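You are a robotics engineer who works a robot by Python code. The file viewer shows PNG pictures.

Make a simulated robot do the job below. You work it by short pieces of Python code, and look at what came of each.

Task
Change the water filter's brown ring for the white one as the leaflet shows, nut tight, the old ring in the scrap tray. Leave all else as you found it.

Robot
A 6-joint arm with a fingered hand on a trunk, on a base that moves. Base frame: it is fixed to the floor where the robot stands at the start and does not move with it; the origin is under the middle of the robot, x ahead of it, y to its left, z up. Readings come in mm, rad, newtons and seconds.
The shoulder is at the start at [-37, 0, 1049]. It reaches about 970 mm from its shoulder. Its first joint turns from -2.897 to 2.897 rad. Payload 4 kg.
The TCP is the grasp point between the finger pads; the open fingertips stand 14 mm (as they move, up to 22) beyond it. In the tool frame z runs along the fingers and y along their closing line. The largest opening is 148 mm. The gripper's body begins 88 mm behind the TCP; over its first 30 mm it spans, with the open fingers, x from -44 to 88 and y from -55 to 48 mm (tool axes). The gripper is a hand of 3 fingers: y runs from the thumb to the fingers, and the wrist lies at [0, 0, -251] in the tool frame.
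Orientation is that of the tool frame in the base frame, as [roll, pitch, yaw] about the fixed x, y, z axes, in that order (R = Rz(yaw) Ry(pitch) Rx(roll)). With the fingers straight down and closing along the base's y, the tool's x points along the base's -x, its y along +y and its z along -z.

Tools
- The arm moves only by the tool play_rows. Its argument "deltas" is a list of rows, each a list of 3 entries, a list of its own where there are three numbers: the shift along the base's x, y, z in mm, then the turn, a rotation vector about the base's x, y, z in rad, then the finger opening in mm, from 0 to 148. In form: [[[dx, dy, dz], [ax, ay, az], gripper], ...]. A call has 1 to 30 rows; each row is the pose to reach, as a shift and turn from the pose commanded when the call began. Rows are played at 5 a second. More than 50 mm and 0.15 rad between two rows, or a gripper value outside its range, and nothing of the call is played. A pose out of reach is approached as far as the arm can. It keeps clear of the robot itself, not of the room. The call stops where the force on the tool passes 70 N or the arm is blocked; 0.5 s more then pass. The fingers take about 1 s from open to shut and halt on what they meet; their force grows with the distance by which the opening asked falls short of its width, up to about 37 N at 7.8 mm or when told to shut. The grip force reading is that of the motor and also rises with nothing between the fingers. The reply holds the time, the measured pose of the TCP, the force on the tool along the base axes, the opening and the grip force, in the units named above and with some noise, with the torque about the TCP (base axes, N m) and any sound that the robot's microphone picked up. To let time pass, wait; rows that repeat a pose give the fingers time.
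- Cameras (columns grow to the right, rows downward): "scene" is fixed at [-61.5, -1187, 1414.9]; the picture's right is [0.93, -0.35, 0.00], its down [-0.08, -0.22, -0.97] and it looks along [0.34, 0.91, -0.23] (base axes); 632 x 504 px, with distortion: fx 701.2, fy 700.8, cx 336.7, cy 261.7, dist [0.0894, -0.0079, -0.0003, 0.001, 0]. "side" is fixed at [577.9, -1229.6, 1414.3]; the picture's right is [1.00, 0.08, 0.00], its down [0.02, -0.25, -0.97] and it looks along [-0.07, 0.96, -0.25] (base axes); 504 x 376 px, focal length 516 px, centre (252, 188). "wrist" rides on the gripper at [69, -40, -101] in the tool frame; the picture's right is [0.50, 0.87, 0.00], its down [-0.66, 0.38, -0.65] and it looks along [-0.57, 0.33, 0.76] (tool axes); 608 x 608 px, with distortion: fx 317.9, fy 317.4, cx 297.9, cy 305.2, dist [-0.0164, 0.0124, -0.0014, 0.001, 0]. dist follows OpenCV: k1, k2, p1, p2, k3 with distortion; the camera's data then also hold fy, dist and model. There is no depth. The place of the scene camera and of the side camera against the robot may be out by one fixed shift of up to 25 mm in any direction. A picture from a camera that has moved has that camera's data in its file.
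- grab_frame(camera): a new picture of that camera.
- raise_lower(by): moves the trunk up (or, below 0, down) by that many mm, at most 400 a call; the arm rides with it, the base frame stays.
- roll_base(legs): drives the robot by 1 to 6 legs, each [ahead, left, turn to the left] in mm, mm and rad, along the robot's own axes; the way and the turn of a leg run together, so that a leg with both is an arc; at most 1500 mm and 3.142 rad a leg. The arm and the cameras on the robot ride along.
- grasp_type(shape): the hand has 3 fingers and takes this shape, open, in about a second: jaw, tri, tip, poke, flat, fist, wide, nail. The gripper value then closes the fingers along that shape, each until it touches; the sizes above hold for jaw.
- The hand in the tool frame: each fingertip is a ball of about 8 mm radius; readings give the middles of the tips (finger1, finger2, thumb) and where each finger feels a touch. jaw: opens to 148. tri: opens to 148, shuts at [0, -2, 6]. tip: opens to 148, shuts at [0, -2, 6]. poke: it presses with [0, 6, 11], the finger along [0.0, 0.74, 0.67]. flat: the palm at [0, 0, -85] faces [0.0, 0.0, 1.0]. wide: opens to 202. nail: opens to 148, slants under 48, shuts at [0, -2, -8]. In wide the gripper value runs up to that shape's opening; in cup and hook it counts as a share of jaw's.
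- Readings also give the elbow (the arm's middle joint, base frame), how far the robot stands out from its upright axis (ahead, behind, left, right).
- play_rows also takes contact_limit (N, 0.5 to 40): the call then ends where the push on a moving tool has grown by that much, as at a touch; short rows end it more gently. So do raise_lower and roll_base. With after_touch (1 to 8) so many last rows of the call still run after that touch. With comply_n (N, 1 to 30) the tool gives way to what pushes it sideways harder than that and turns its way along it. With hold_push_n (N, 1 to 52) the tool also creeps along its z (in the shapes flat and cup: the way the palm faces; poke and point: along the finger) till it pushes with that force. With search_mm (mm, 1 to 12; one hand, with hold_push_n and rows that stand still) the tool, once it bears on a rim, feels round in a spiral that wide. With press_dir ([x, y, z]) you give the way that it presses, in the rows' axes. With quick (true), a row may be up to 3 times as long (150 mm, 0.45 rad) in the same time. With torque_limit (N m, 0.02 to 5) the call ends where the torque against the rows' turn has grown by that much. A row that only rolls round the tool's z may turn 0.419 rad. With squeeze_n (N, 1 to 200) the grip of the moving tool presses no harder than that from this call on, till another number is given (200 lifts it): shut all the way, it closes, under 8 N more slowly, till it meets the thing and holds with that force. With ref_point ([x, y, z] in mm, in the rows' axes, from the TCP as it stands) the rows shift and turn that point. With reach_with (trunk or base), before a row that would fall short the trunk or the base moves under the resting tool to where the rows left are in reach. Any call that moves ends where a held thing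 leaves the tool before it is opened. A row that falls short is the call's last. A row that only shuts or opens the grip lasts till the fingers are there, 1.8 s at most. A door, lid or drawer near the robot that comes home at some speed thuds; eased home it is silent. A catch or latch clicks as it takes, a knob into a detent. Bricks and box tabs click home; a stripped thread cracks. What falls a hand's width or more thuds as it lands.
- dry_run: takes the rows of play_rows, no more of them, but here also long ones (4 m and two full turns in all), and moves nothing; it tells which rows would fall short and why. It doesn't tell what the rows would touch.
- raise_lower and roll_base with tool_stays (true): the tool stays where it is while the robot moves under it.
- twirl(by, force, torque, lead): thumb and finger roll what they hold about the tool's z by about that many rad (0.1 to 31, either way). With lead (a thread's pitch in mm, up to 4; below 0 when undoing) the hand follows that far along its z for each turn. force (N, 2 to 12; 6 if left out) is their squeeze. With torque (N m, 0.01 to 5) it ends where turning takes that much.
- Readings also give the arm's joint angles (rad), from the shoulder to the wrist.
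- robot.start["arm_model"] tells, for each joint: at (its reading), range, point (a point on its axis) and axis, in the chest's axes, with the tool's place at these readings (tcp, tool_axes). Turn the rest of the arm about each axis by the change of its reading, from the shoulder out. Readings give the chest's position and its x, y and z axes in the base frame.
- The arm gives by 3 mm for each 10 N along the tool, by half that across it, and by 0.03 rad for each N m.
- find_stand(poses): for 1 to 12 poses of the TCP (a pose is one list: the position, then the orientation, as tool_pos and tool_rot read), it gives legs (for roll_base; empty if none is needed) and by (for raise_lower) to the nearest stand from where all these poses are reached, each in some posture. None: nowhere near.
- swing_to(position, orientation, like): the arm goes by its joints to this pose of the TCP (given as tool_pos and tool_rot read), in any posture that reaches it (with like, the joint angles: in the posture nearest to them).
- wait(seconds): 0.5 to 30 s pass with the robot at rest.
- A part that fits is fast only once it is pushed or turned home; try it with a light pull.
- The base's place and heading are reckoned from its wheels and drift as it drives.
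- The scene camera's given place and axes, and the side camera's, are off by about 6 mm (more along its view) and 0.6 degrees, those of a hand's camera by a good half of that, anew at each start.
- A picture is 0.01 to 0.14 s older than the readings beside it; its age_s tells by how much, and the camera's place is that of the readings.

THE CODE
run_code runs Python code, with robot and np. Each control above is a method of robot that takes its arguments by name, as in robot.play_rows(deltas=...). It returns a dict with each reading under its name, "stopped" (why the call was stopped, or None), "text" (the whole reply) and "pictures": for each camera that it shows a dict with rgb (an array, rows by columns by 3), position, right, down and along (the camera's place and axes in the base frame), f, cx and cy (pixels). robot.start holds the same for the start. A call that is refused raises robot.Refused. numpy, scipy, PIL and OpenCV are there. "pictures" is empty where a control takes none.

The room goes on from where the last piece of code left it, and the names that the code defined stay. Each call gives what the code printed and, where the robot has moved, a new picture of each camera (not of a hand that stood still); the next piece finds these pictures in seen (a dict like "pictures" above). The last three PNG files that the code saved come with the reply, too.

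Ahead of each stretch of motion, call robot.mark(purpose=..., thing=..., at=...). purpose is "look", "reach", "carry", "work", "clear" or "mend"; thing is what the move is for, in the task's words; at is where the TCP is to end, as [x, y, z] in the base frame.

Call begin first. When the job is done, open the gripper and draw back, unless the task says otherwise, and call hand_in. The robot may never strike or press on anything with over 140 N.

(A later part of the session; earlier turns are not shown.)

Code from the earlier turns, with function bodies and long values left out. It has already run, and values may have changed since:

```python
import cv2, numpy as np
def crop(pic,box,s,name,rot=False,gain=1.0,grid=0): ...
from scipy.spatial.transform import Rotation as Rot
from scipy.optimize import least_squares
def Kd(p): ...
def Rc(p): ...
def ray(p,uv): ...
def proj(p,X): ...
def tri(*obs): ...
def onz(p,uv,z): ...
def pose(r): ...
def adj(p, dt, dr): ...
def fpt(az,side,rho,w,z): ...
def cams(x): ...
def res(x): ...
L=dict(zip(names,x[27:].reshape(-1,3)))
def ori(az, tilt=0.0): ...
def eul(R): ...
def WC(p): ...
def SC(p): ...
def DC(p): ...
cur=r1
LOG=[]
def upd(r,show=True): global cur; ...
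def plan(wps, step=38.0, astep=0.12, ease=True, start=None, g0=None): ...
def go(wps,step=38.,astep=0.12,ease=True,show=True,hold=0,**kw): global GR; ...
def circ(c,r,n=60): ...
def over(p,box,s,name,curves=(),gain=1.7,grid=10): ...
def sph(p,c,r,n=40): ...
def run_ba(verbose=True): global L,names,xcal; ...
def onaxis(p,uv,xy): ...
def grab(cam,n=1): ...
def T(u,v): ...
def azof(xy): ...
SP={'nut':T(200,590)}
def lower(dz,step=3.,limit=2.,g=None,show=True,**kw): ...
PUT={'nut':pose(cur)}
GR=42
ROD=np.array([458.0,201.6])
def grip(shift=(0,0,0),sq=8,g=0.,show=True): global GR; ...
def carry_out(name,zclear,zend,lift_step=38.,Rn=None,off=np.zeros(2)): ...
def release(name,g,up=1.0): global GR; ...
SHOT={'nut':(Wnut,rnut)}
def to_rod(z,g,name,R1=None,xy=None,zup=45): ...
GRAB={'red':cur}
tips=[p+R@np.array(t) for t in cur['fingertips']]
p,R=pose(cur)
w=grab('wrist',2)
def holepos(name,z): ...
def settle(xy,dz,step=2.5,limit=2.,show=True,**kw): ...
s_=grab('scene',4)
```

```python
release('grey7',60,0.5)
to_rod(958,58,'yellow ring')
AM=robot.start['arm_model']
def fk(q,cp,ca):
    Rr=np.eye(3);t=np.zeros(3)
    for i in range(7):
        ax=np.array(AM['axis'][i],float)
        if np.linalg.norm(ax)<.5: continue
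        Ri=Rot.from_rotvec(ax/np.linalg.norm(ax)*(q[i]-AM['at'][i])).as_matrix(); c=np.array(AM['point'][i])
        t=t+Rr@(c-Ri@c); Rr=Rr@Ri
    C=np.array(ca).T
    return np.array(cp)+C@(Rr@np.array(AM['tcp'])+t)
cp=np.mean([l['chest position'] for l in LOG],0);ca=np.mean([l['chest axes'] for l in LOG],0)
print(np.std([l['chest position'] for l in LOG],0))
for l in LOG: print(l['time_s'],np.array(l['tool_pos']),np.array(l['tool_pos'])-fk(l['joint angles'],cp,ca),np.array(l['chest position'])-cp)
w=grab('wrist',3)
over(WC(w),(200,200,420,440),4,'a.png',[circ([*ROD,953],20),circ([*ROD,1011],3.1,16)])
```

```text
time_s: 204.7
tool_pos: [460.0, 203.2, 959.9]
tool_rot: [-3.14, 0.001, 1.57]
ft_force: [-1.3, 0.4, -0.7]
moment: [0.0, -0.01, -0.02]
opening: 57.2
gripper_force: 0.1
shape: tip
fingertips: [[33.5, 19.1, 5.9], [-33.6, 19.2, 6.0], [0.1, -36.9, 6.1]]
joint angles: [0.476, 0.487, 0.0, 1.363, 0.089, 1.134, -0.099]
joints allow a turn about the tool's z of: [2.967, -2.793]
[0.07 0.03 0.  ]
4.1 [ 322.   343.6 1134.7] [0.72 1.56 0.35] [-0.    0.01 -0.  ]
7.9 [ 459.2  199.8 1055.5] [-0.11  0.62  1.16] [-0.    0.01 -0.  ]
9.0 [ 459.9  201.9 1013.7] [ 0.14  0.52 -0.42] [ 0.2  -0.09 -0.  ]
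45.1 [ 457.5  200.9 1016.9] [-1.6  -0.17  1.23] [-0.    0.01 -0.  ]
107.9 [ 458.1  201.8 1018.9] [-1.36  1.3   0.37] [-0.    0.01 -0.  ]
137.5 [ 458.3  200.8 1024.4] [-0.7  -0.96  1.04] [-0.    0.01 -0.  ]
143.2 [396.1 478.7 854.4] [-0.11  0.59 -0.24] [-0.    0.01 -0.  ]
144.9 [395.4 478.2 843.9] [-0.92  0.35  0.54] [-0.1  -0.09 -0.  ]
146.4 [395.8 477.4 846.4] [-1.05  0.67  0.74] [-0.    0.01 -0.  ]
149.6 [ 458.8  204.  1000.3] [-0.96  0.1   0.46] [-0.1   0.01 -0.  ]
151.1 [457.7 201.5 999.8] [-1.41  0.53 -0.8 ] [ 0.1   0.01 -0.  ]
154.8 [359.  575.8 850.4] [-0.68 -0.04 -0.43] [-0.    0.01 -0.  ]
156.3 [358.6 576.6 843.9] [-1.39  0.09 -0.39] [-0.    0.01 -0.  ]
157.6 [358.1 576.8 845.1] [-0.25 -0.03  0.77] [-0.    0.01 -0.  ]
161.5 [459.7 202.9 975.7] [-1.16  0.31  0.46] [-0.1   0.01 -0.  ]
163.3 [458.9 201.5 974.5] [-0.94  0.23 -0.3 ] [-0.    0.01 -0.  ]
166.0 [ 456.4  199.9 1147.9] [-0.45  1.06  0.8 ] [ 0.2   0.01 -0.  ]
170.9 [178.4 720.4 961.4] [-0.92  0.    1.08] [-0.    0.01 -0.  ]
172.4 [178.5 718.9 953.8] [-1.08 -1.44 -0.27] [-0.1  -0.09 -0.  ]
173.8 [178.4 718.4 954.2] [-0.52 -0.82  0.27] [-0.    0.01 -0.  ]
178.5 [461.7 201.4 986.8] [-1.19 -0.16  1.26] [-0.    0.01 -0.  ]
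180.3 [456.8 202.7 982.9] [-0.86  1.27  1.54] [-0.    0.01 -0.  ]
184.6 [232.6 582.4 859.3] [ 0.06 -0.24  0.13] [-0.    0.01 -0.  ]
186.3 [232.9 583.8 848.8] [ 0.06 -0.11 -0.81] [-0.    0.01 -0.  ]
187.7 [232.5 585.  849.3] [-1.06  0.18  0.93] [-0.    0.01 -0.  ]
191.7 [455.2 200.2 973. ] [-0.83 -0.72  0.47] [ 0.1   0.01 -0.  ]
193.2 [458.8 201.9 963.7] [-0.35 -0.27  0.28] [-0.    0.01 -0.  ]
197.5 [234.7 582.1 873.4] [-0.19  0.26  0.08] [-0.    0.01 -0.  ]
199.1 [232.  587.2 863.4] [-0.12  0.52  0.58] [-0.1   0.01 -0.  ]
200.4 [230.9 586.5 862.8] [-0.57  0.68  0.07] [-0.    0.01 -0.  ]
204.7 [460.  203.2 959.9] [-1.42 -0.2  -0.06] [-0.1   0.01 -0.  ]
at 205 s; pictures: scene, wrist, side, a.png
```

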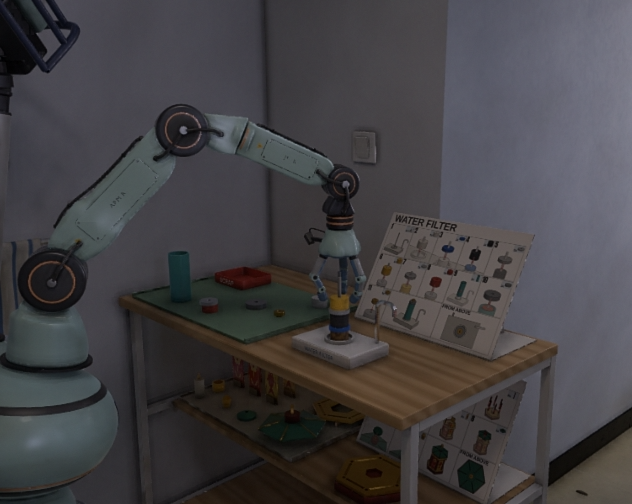

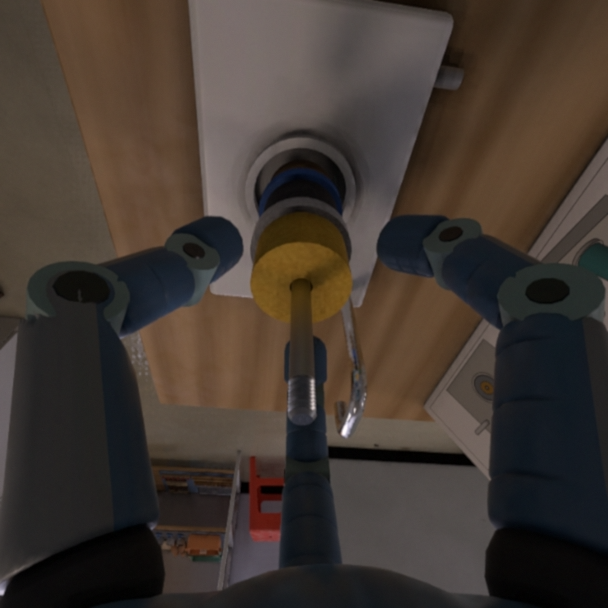

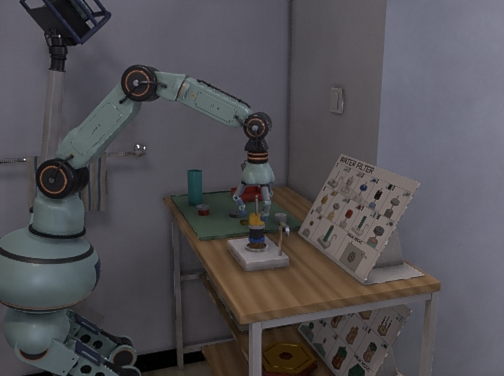

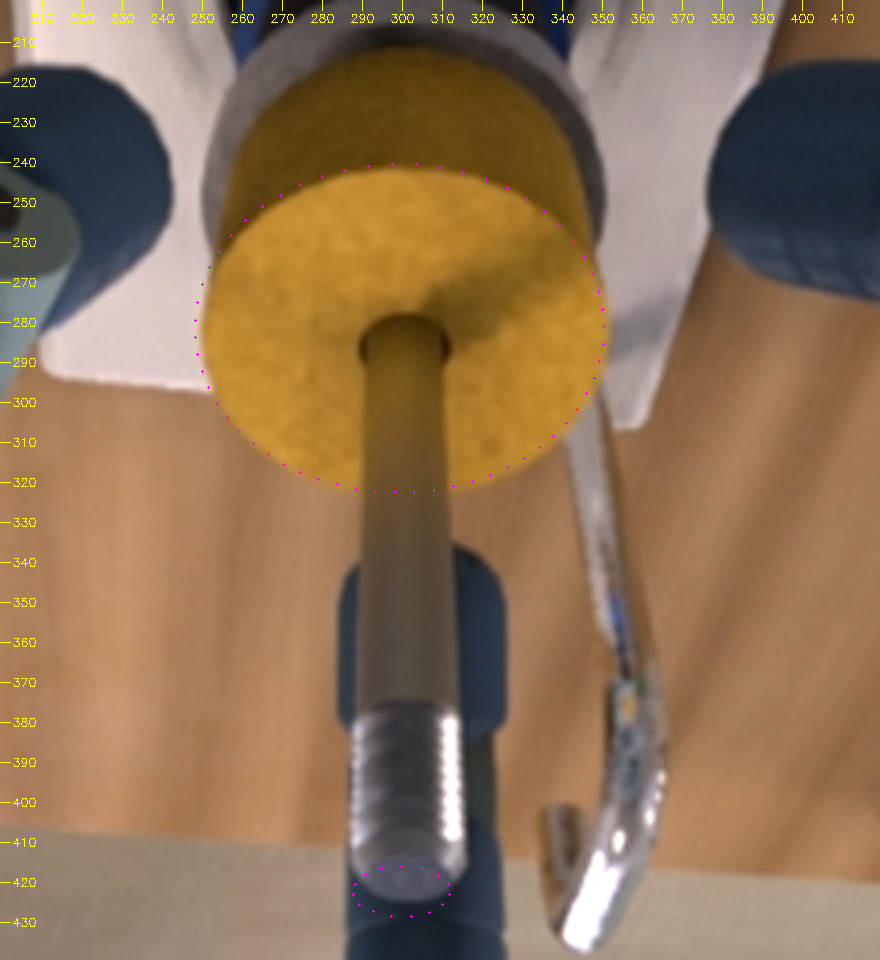

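```python
def pose(r):
    p=np.array(r['tool_pos'],float); R=Rot.from_euler('xyz',r['tool_rot']).as_matrix()
    if r is not robot.start and abs(r['chest position'][2]-cp[2])<1: p=0.45*p+0.55*(fk(r['joint angles'],cp,ca)+[-0.75,0.1,0.35])
    return p,R
p,R=pose(cur)
grip([*(ROD-p[:2]),950-p[2]],7)
GRAB['yellow']=cur
robot.mark(purpose="carry",thing="yellow ring",at=[*SP['yellow'].tolist(),852])
carry_out('yellow',1046,860)
lower(14,2.5,2.)
```

```text
time_s: 206.1
tool_pos: [457.7, 200.4, 948.2]
tool_rot: [-3.14, 0.001, 1.57]
ft_force: [0.0, 0.4, 0.9]
moment: [0.01, 0.0, 0.0]
opening: 35.1
gripper_force: 4.3
shape: tip
fingertips: [[24.5, 13.2, 6.6], [-22.6, 13.9, 5.5], [-0.3, -24.0, 6.4]]
touch: [[19.3, 10.3, 4.9], [-18.0, 11.1, 6.2], [-0.7, -18.7, 6.2]]
joint angles: [0.482, 0.492, 0.0, 1.391, 0.093, 1.101, -0.108]
joints allow a turn about the tool's z of: [3.142, -2.793]
time_s: 210.2
tool_pos: [267.4, 500.4, 860.8]
tool_rot: [3.138, -0.001, 2.17]
ft_force: [-0.7, 0.1, -0.6]
moment: [0.01, -0.02, -0.01]
opening: 35.2
gripper_force: 6.8
shape: tip
fingertips: [[24.5, 13.2, 6.6], [-23.2, 12.7, 6.1], [0.2, -24.2, 6.7]]
touch: [[19.1, 11.3, 6.9], [-18.2, 11.0, 5.4], [-0.8, -19.5, 5.9]]
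joint angles: [-0.208, 0.363, 0.0, 1.899, -0.054, 0.702, 0.052]
joints allow a turn about the tool's z of: [2.967, -2.967]
time_s: 211.9
tool_pos: [269.3, 502.0, 851.5]
tool_rot: [3.138, -0.001, 2.17]
ft_force: [0.2, -1.0, 0.5]
moment: [0.0, 0.05, 0.0]
opening: 35.2
gripper_force: 7.0
shape: tip
fingertips: [[24.5, 13.2, 6.6], [-23.2, 12.7, 6.1], [0.2, -24.2, 6.7]]
touch: [[18.7, 11.3, 6.0], [-18.9, 9.4, 6.5], [-1.6, -19.3, 6.1]]
joint angles: [-0.211, 0.382, 0.0, 1.901, -0.056, 0.681, 0.058]
joints allow a turn about the tool's z of: [2.967, -2.967]
stopped in row 6: the force on the tool changed by as much as was asked; the commanded pose now lies on the row's line, as far along as the tool got
at 212 s; pictures: scene, wrist, side
```

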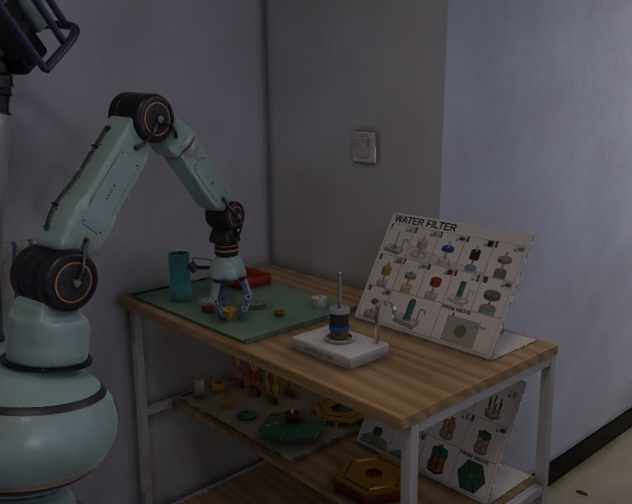

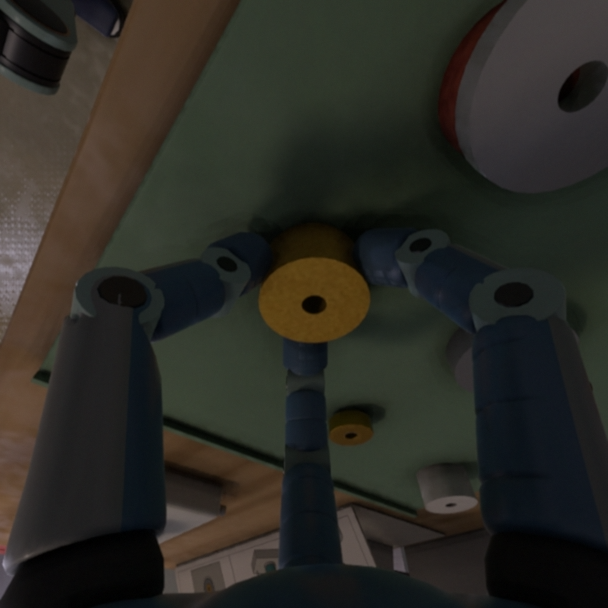

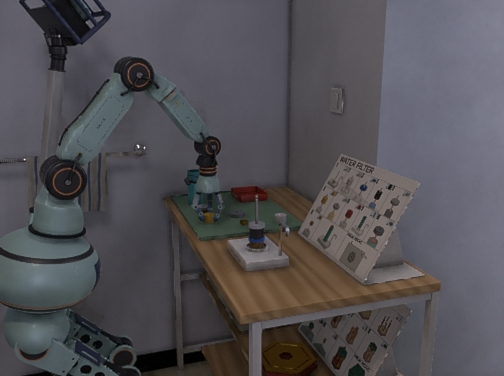

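```python
release('yellow',54,0.5)
to_rod(941,64,'lower grey disc')
w=grab('wrist',3)
over(WC(w),(200,200,420,500),3,'a.png',[circ([*ROD,926],22.7),circ([*ROD,917],22.7),circ([*ROD,1010],3.1,16)])
s_=grab('scene',4);p,R=pose(cur); tips=[p+R@np.array(t) for t in cur['fingertips']]
over(SC(s_),(305,245,375,335),10,'b.png',[tips,circ(p+[0,0,85],48,30)])
```

```text
time_s: 217.0
tool_pos: [458.2, 200.7, 939.0]
tool_rot: [-3.138, 0.0, 1.577]
ft_force: [0.5, -0.3, 0.5]
moment: [0.04, 0.01, 0.01]
opening: 62.2
gripper_force: 0.0
shape: tip
fingertips: [[34.6, 20.6, 5.9], [-34.5, 20.6, 6.6], [-0.2, -40.3, 5.8]]
joint angles: [0.478, 0.504, 0.0, 1.4, 0.094, 1.082, -0.117]
joints allow a turn about the tool's z of: [3.142, -2.793]
at 217 s; pictures: scene, wrist, side, a.png, b.png
```

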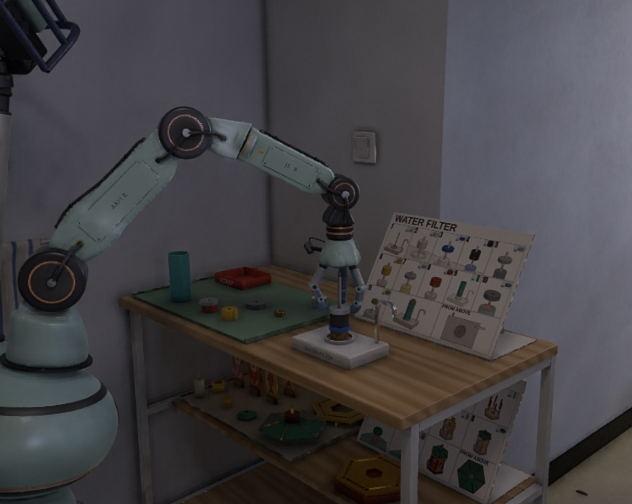

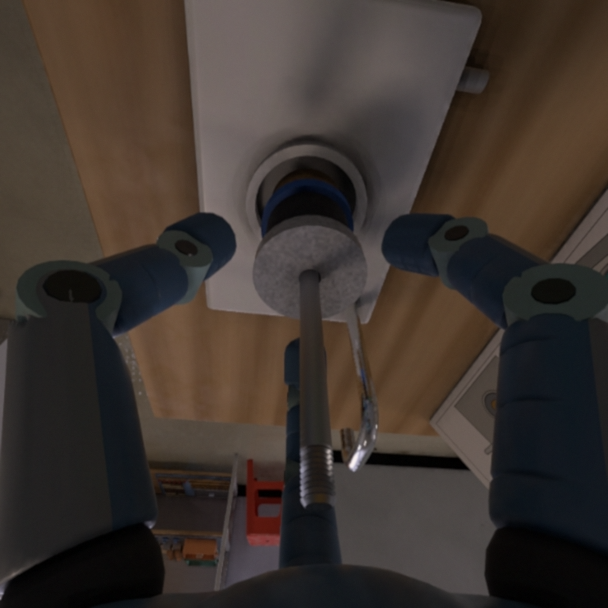

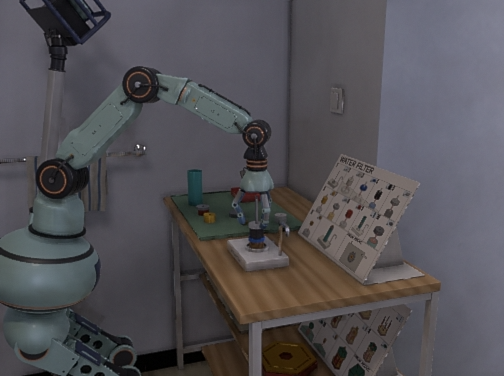

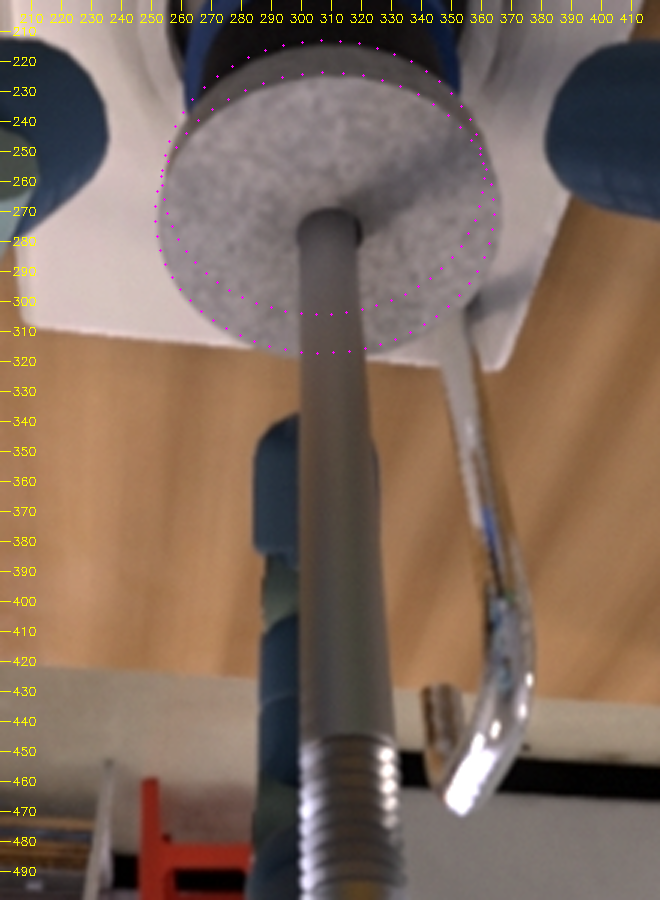

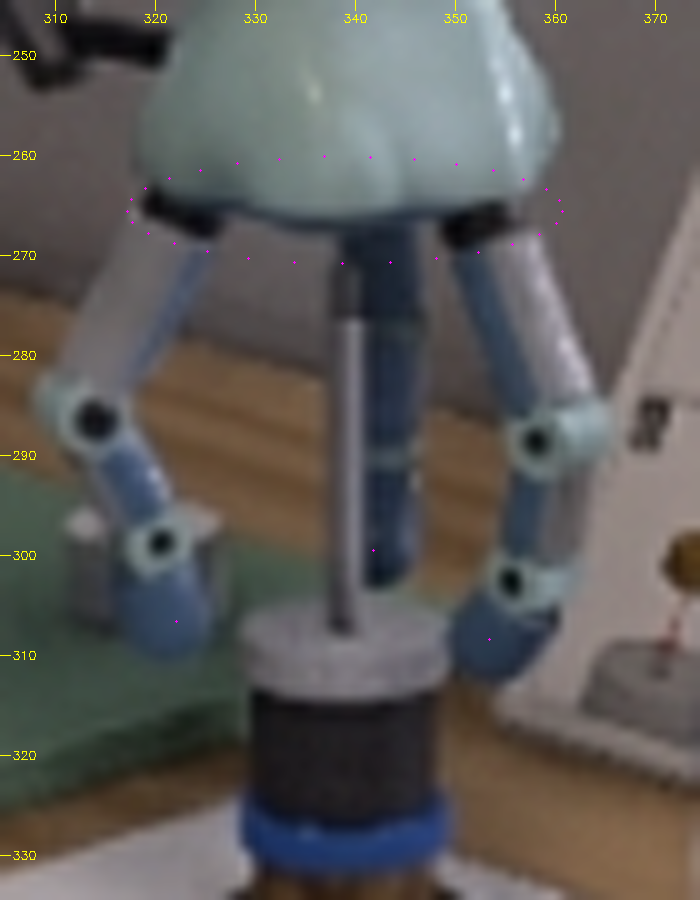

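```python
p,R=pose(cur)
settle(p[:2]+[0.4,0.8],p[2]-929,step=4,limit=3)
grip((0,0,0),7)
GRAB['grey5']=cur
w=grab('wrist',3)
over(WC(w),(200,200,420,420),4,'a.png',[circ([*ROD,926.5],22.7),circ([*ROD,917.5],22.7)])
```

```text
time_s: 217.9
tool_pos: [458.5, 201.6, 930.2]
tool_rot: [-3.14, 0.0, 1.577]
ft_force: [0.0, -0.1, -0.8]
moment: [0.0, 0.01, -0.01]
opening: 62.2
gripper_force: 0.0
shape: tip
fingertips: [[34.6, 20.6, 5.9], [-34.5, 20.6, 6.6], [-0.2, -40.3, 5.8]]
joint angles: [0.476, 0.515, 0.0, 1.407, 0.094, 1.063, -0.117]
joints allow a turn about the tool's z of: [3.142, -2.793]
time_s: 219.2
tool_pos: [458.1, 201.5, 930.3]
tool_rot: [-3.14, 0.0, 1.577]
ft_force: [-0.8, -0.5, -0.3]
mean force: [-0.36, -0.01, 0.11]
moment: [-0.01, -0.02, -0.01]
opening: 40.4
gripper_force: 6.9
shape: tip
fingertips: [[25.6, 15.8, 5.2], [-24.7, 14.7, 5.7], [-0.2, -28.2, 5.7]]
touch: [[19.6, 12.0, 5.9], [-21.1, 10.9, 6.0], [-0.9, -22.9, 5.6]]
joint angles: [0.476, 0.515, 0.0, 1.407, 0.094, 1.065, -0.117]
joints allow a turn about the tool's z of: [3.142, -2.793]
at 219 s; pictures: scene, wrist, side, a.png
```

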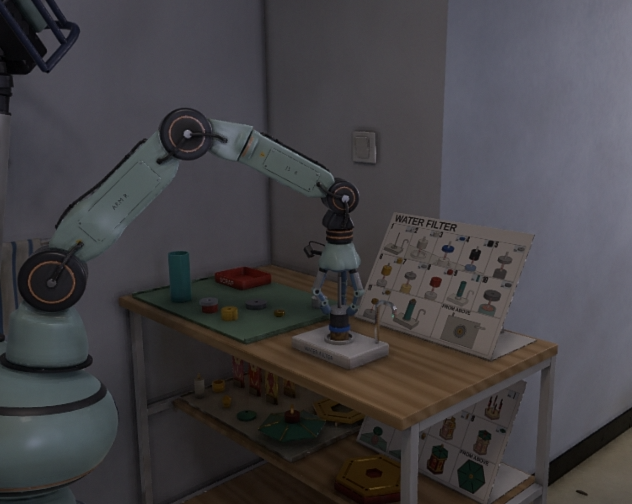

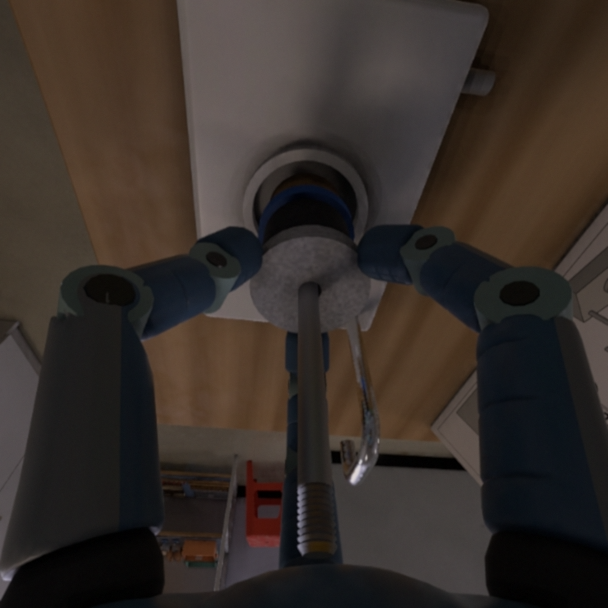

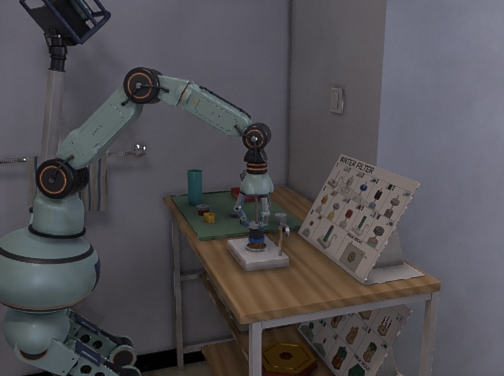

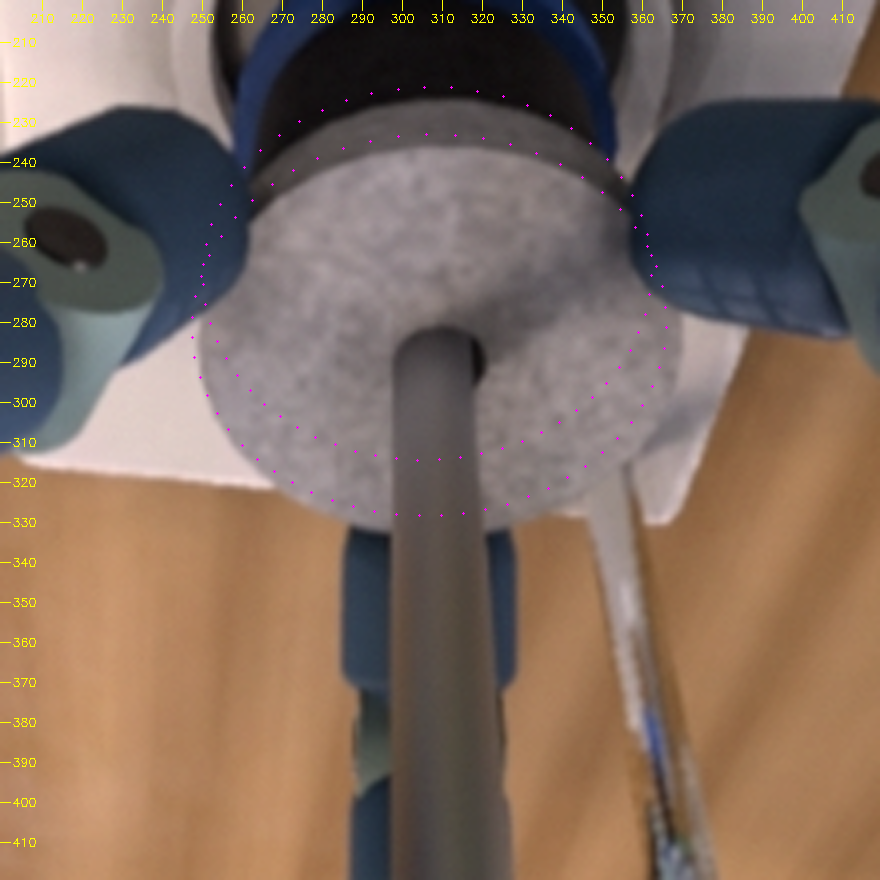

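```python
SP['grey5']=PUT['yellow'][0][:2]+[0.3,0.3]
robot.mark(purpose="carry",thing="lower grey disc",at=[*SP['grey5'].tolist(),868])
carry_out('grey5',1038,877)
settle(SP['grey5'],15)
s_=grab('scene',4); crop(s_,(185,275,275,335),9,'a.png',gain=2)
```

```text
time_s: 223.3
tool_pos: [267.7, 504.9, 874.4]
tool_rot: [-3.135, 0.002, 2.168]
ft_force: [1.0, -0.5, -0.4]
moment: [-0.03, -0.03, 0.0]
opening: 40.6
gripper_force: 7.6
shape: tip
fingertips: [[24.2, 15.0, 6.0], [-24.7, 14.7, 5.7], [-0.2, -28.2, 5.7]]
touch: [[19.6, 12.8, 6.5], [-21.1, 10.6, 5.7], [-1.0, -23.5, 6.5]]
joint angles: [-0.218, 0.344, 0.0, 1.88, -0.059, 0.749, 0.07]
joints allow a turn about the tool's z of: [2.967, -2.967]
time_s: 224.9
tool_pos: [270.3, 500.6, 868.0]
tool_rot: [-3.136, 0.002, 2.167]
ft_force: [0.2, 0.5, 1.6]
moment: [0.01, -0.01, -0.01]
opening: 40.2
gripper_force: 6.7
shape: tip
fingertips: [[25.0, 13.4, 5.1], [-24.6, 14.8, 6.7], [-0.2, -28.2, 5.7]]
touch: [[19.8, 11.3, 5.9], [-20.4, 11.5, 7.5], [-0.8, -23.0, 6.0]]
joint angles: [-0.211, 0.356, 0.0, 1.881, -0.059, 0.733, 0.063]
joints allow a turn about the tool's z of: [2.967, -2.967]
stopped in row 6: the force on the tool changed by as much as was asked; the commanded pose now lies on the row's line, as far along as the tool got
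at 225 s; pictures: scene, wrist, side, a.png
```

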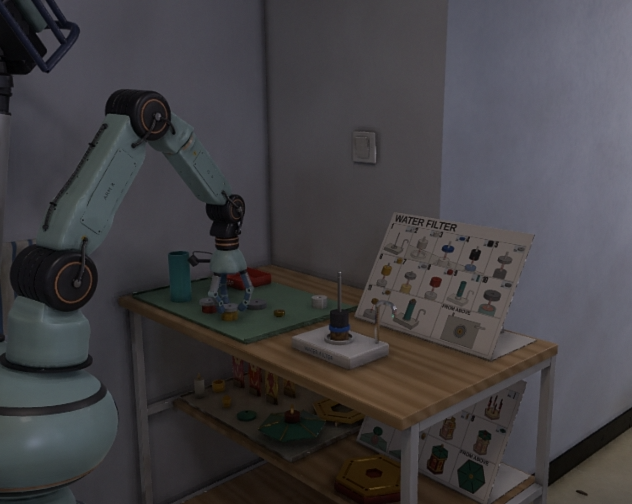

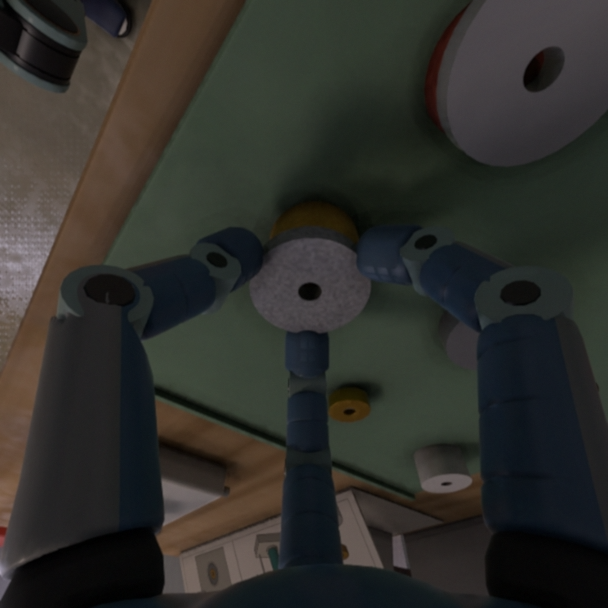

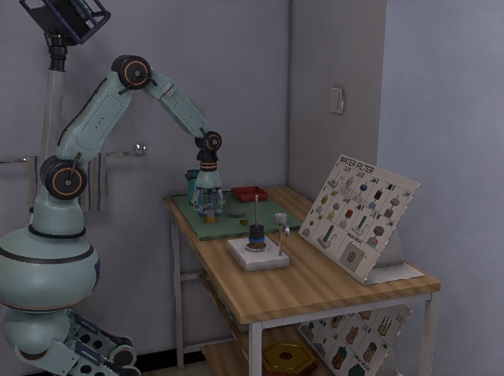

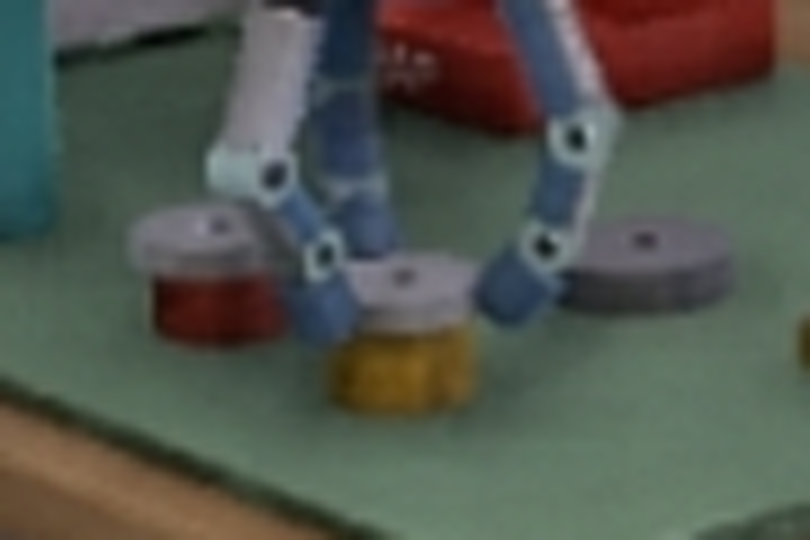

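```python
release('grey5',60,0.5)
TH=23.5
def tcp_for(xy,zp,R,y0=15.4): return np.r_[xy,zp]-R@np.array([0,y0,6.])
RT=ori(0,TH)
t=tcp_for(ROD,914,RT); print(t)
to_rod(t[2]+12,62,'black ring',R1=RT,xy=t[:2]+[-7,0])
def views(zs=(),rs=(),box=(150,130,480,560),s=2.2):
    w=grab('wrist',3); s_=grab('scene',4); d_=grab('side',4)
    p,R=pose(cur); tips=[p+R@np.array(t) for t in cur['fingertips']]
    over(WC(w),box,s,'a.png',[circ([*ROD,z],r) for z,r in zip(zs,rs)]+[circ([*ROD,1010.5],3.1,12),tips],grid=20)
    over(SC(s_),(285,250,375,355),9,'b.png',[tips],gain=1.9);over(DC(d_),(215,180,285,262),12,'c.png',[tips,[p+R@np.array([0,48,-88])]])
    return w
w=views([917.5,886.5],[19.6,22.7])
```

```text
[441.48 201.6  913.36]
time_s: 230.2
tool_pos: [434.0, 200.9, 925.7]
tool_rot: [2.729, 0.003, 1.579]
ft_force: [0.3, 0.1, -0.2]
moment: [-0.03, 0.01, 0.0]
opening: 62.2
gripper_force: 0.2
shape: tip
fingertips: [[33.9, 19.0, 6.0], [-33.5, 18.7, 6.0], [-0.4, -37.4, 6.1]]
joint angles: [0.492, 0.262, 0.0, 1.936, 0.298, 0.387, -0.323]
joints allow a turn about the tool's z of: [3.316, -2.618]
at 230 s; pictures: scene, wrist, side, a.png, b.png, c.png
```

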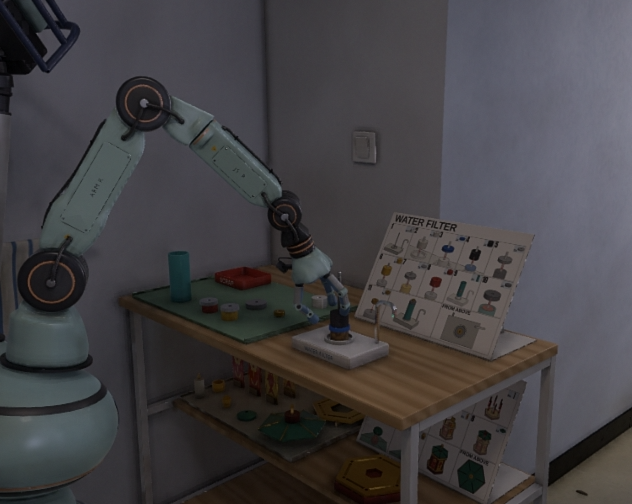

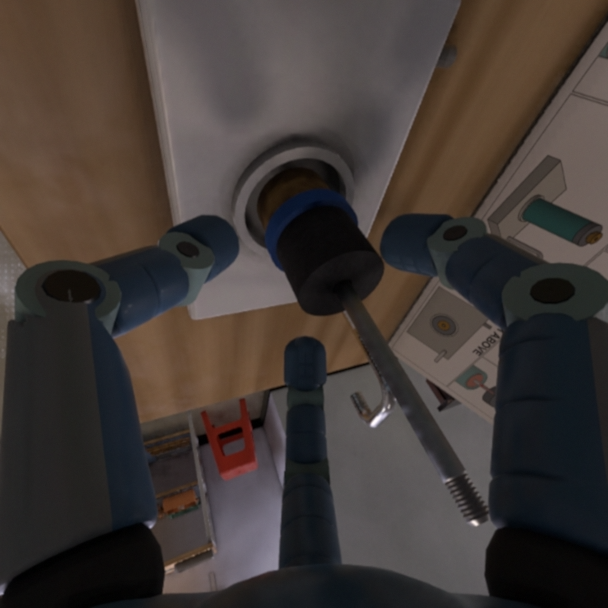

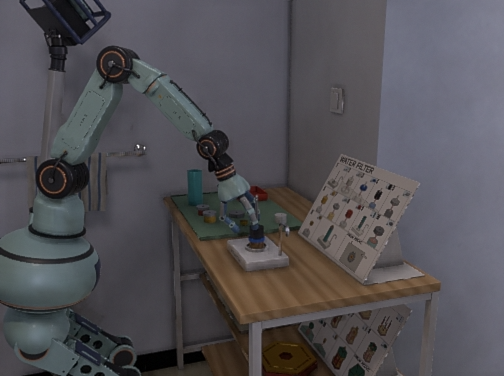

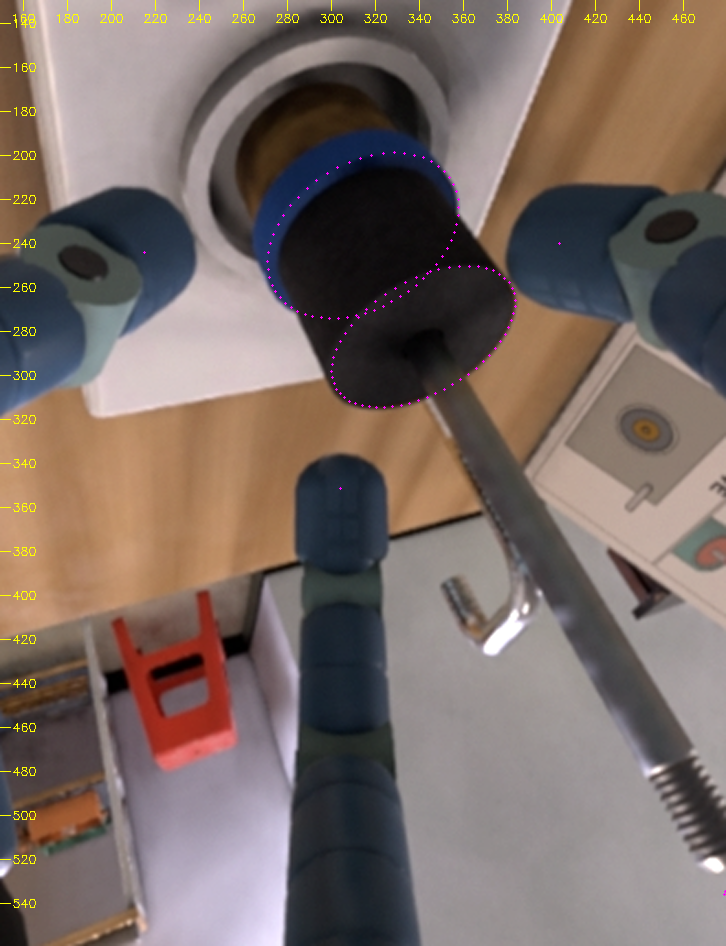

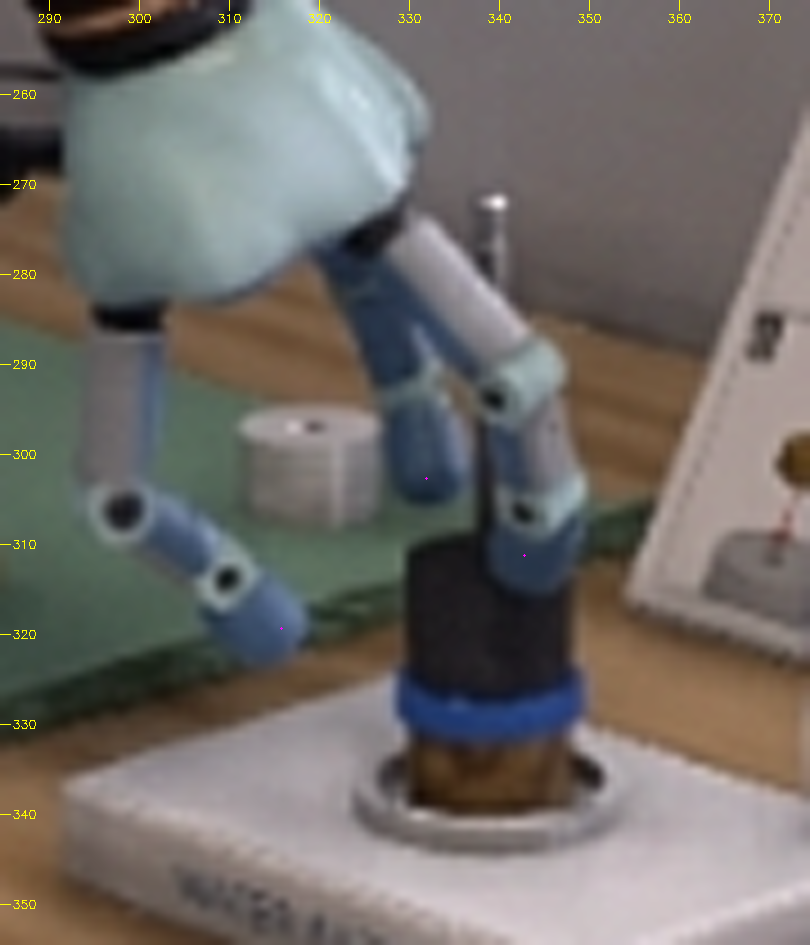

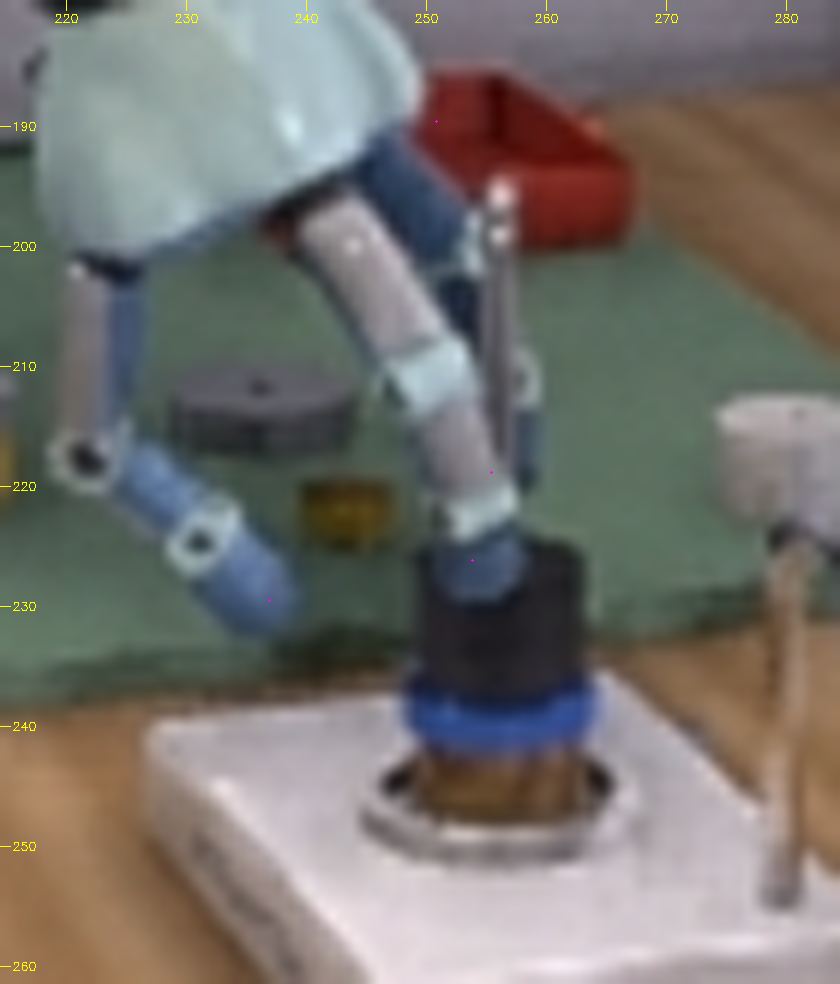

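```python
def fine(target,step=4.,limit=3.,g=None,show=True,**kw):
    global GR
    p,R=pose(cur); d=np.array(target)-p; n=max(1,int(np.ceil(np.linalg.norm(d)/step))); g=GR if g is None else g
    rows=[[(d*(i+1)/n).tolist(),[0,0,0],float(GR+(g-GR)*(i+1)/n)] for i in range(n)]; GR=g
    return upd(robot.play_rows(deltas=rows,contact_limit=limit,**kw),show)
fine(tcp_for(ROD,913.5,RT))
grip((0,0,0),8,g=42.)
w=views([917.5,886.5],[19.6,22.7],box=(180,170,460,420),s=3.5)
```

```text
time_s: 231.4
tool_pos: [441.1, 202.9, 913.9]
tool_rot: [2.729, 0.003, 1.579]
ft_force: [0.6, -0.3, 0.2]
moment: [0.0, 0.01, 0.0]
opening: 62.2
gripper_force: 0.0
shape: tip
fingertips: [[33.9, 19.0, 6.0], [-33.5, 18.7, 6.0], [-0.4, -37.4, 6.1]]
joint angles: [0.485, 0.297, 0.0, 1.927, 0.307, 0.361, -0.326]
joints allow a turn about the tool's z of: [3.316, -2.618]
time_s: 232.7
tool_pos: [443.0, 203.0, 912.7]
tool_rot: [2.728, 0.003, 1.579]
ft_force: [2.7, -1.4, 0.5]
mean force: [0.88, -0.14, -0.11]
moment: [-0.02, 0.01, -0.02]
opening: 44.5
gripper_force: 8.0
shape: tip
fingertips: [[25.3, 11.7, 3.7], [-27.2, 14.4, 4.3], [0.2, -24.6, 2.1]]
touch: [[19.1, 13.1, 4.5], [-21.5, 12.9, 5.5], -]
joint angles: [0.485, 0.298, 0.0, 1.923, 0.307, 0.361, -0.326]
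joints allow a turn about the tool's z of: [3.316, -2.618]
at 233 s; pictures: scene, wrist, side, a.png, b.png, c.png
```

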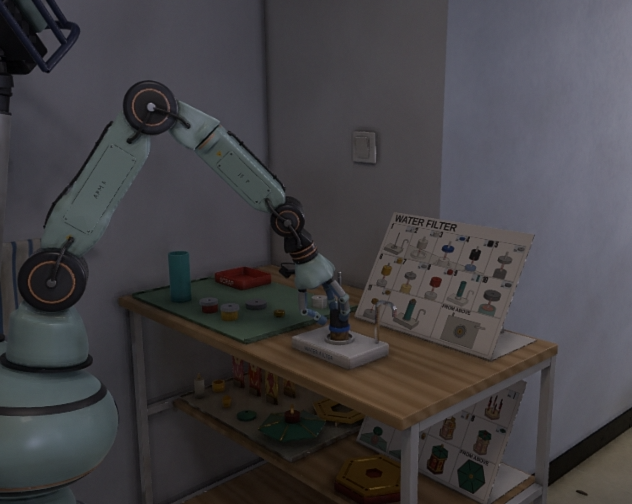

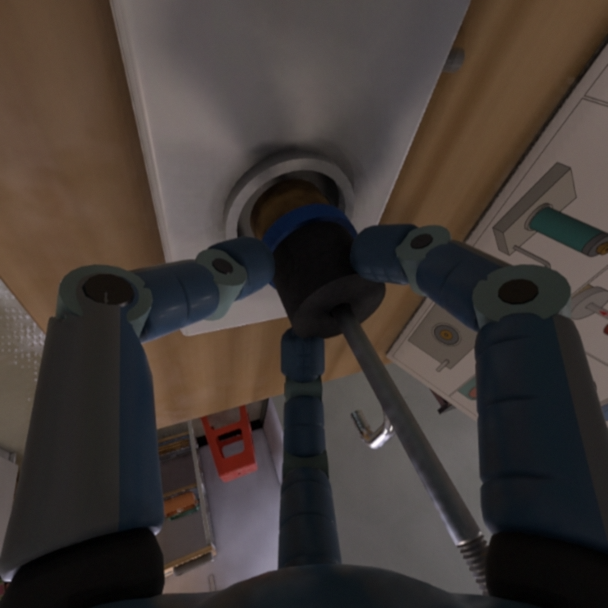

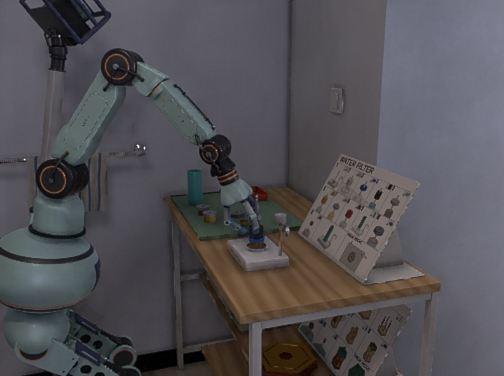

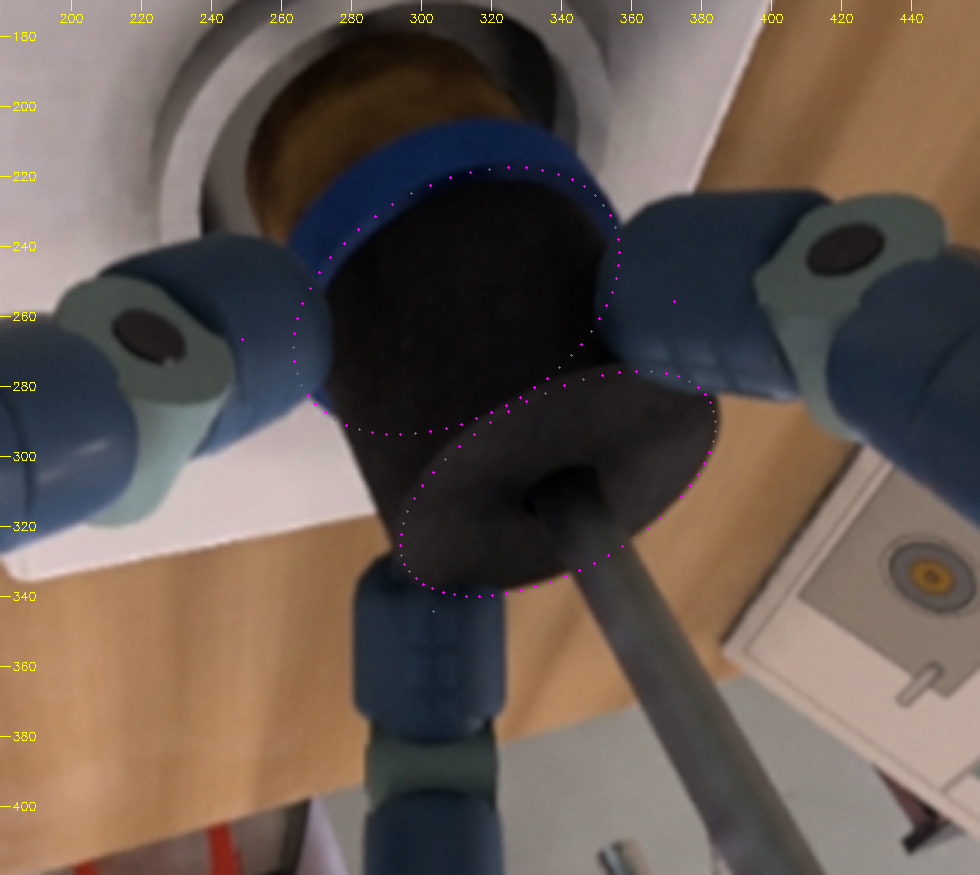

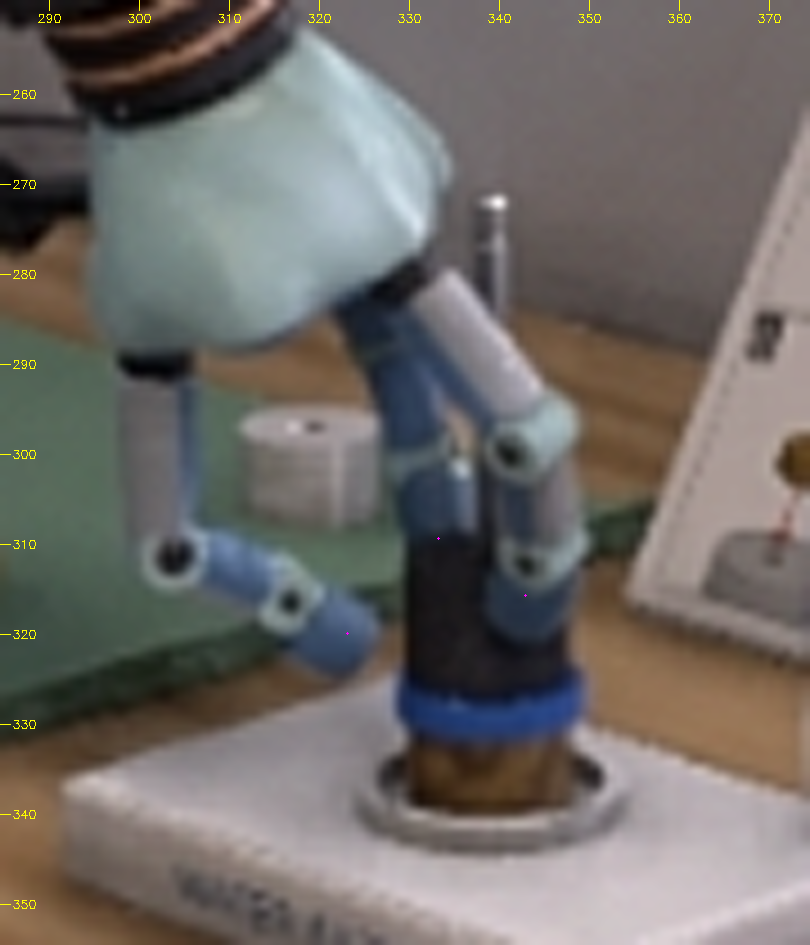

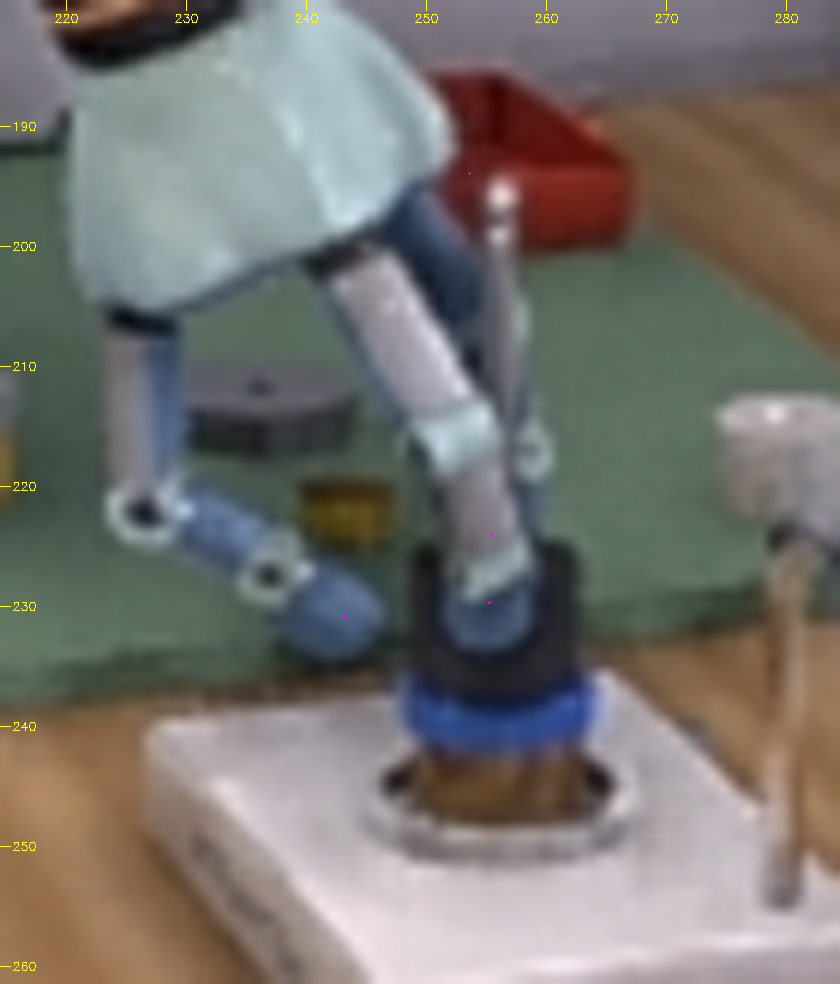

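```python
def fkR(q):
    Rr=np.eye(3);t=np.zeros(3)
    for i in range(7):
        ax=np.array(AM['axis'][i],float)
        if np.linalg.norm(ax)<.5: continue
        Ri=Rot.from_rotvec(ax/np.linalg.norm(ax)*(q[i]-AM['at'][i])).as_matrix(); c=np.array(AM['point'][i])
        t=t+Rr@(c-Ri@c); Rr=Rr@Ri
    C=ca.T
    return cp+C@(Rr@np.array(AM['tcp'])+t), C@Rr@np.array(AM['tool_axes']).T
def ik(p,R,q0=None):
    q0=np.array(cur['joint angles'] if q0 is None else q0,float); idx=[0,1,3,4,5,6]
    def f(x):
        q=q0.copy();q[idx]=x;a,B=fkR(q); return np.r_[a-p,200*Rot.from_matrix(B@R.T).as_rotvec()]
    s=least_squares(f,q0[idx]);q=q0.copy();q[idx]=s.x;return q,np.sqrt(2*s.cost)
SP['black']=T(285,700)
for nm,xy,z in [('rod',ROD,876),('black',SP['black'],856),('white',L['ring'][:2],855),('tray',T(330,915),860)]:
    R_=ori(azof(xy) if nm!='rod' else 0,TH); print(nm,xy,*ik(tcp_for(xy,z,R_),R_))
GRAB['black']=cur; GRAB['black_w']=w
robot.mark(purpose="carry",thing="black ring",at=tcp_for(SP['black'],856,ori(azof(SP['black']),TH)).tolist())
upd(robot.play_rows(deltas=[[[0,-0.8*min(1,z/20),z],[0,0,0],GR] for z in (3,10,22,38,56,76,96,114,128,137)]))
w=grab('wrist',3); s_=grab('scene',4); d_=grab('side',4)
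over(WC(w),(180,150,460,420),3.5,'a.png',[circ([*ROD,1010.5],3.1,12)],grid=20)
over(SC(s_),(285,200,375,305),9,'b.png',[],gain=1.9);over(DC(d_),(215,140,285,222),12,'c.png',[])
```

```text
rod [458.  201.6] [ 0.48  0.37  0.    1.95  0.38  0.28 -0.39] 4.071656270695205e-13
black [431.52 609.99] [-0.2   0.57  0.    1.59 -0.1   0.4   0.09] 3.36363166483311e-13
white [521.51 516.27] [-0.02  0.64  0.    1.44 -0.01  0.47  0.  ] 2.629787623422226e-13
tray [388.16 825.31] [-0.47  0.88  0.    0.98 -0.13  0.72  0.09] 2.176044245894712e-13
time_s: 235.2
tool_pos: [439.4, 201.8, 1049.9]
tool_rot: [2.729, 0.003, 1.579]
ft_force: [-0.8, 0.8, -0.8]
moment: [-0.02, 0.02, -0.01]
opening: 42.0
gripper_force: 0.0
shape: tip
fingertips: [[26.1, 14.4, 5.7], [-25.7, 14.3, 6.0], [0.4, -29.1, 6.0]]
touch: [[19.9, 15.0, 5.6], [-20.3, 14.2, 5.9], -]
joint angles: [0.511, 0.115, 0.0, 1.756, 0.187, 0.71, -0.204]
joints allow a turn about the tool's z of: [3.142, -2.793]
at 235 s; pictures: scene, wrist, side, a.png, b.png, c.png
```

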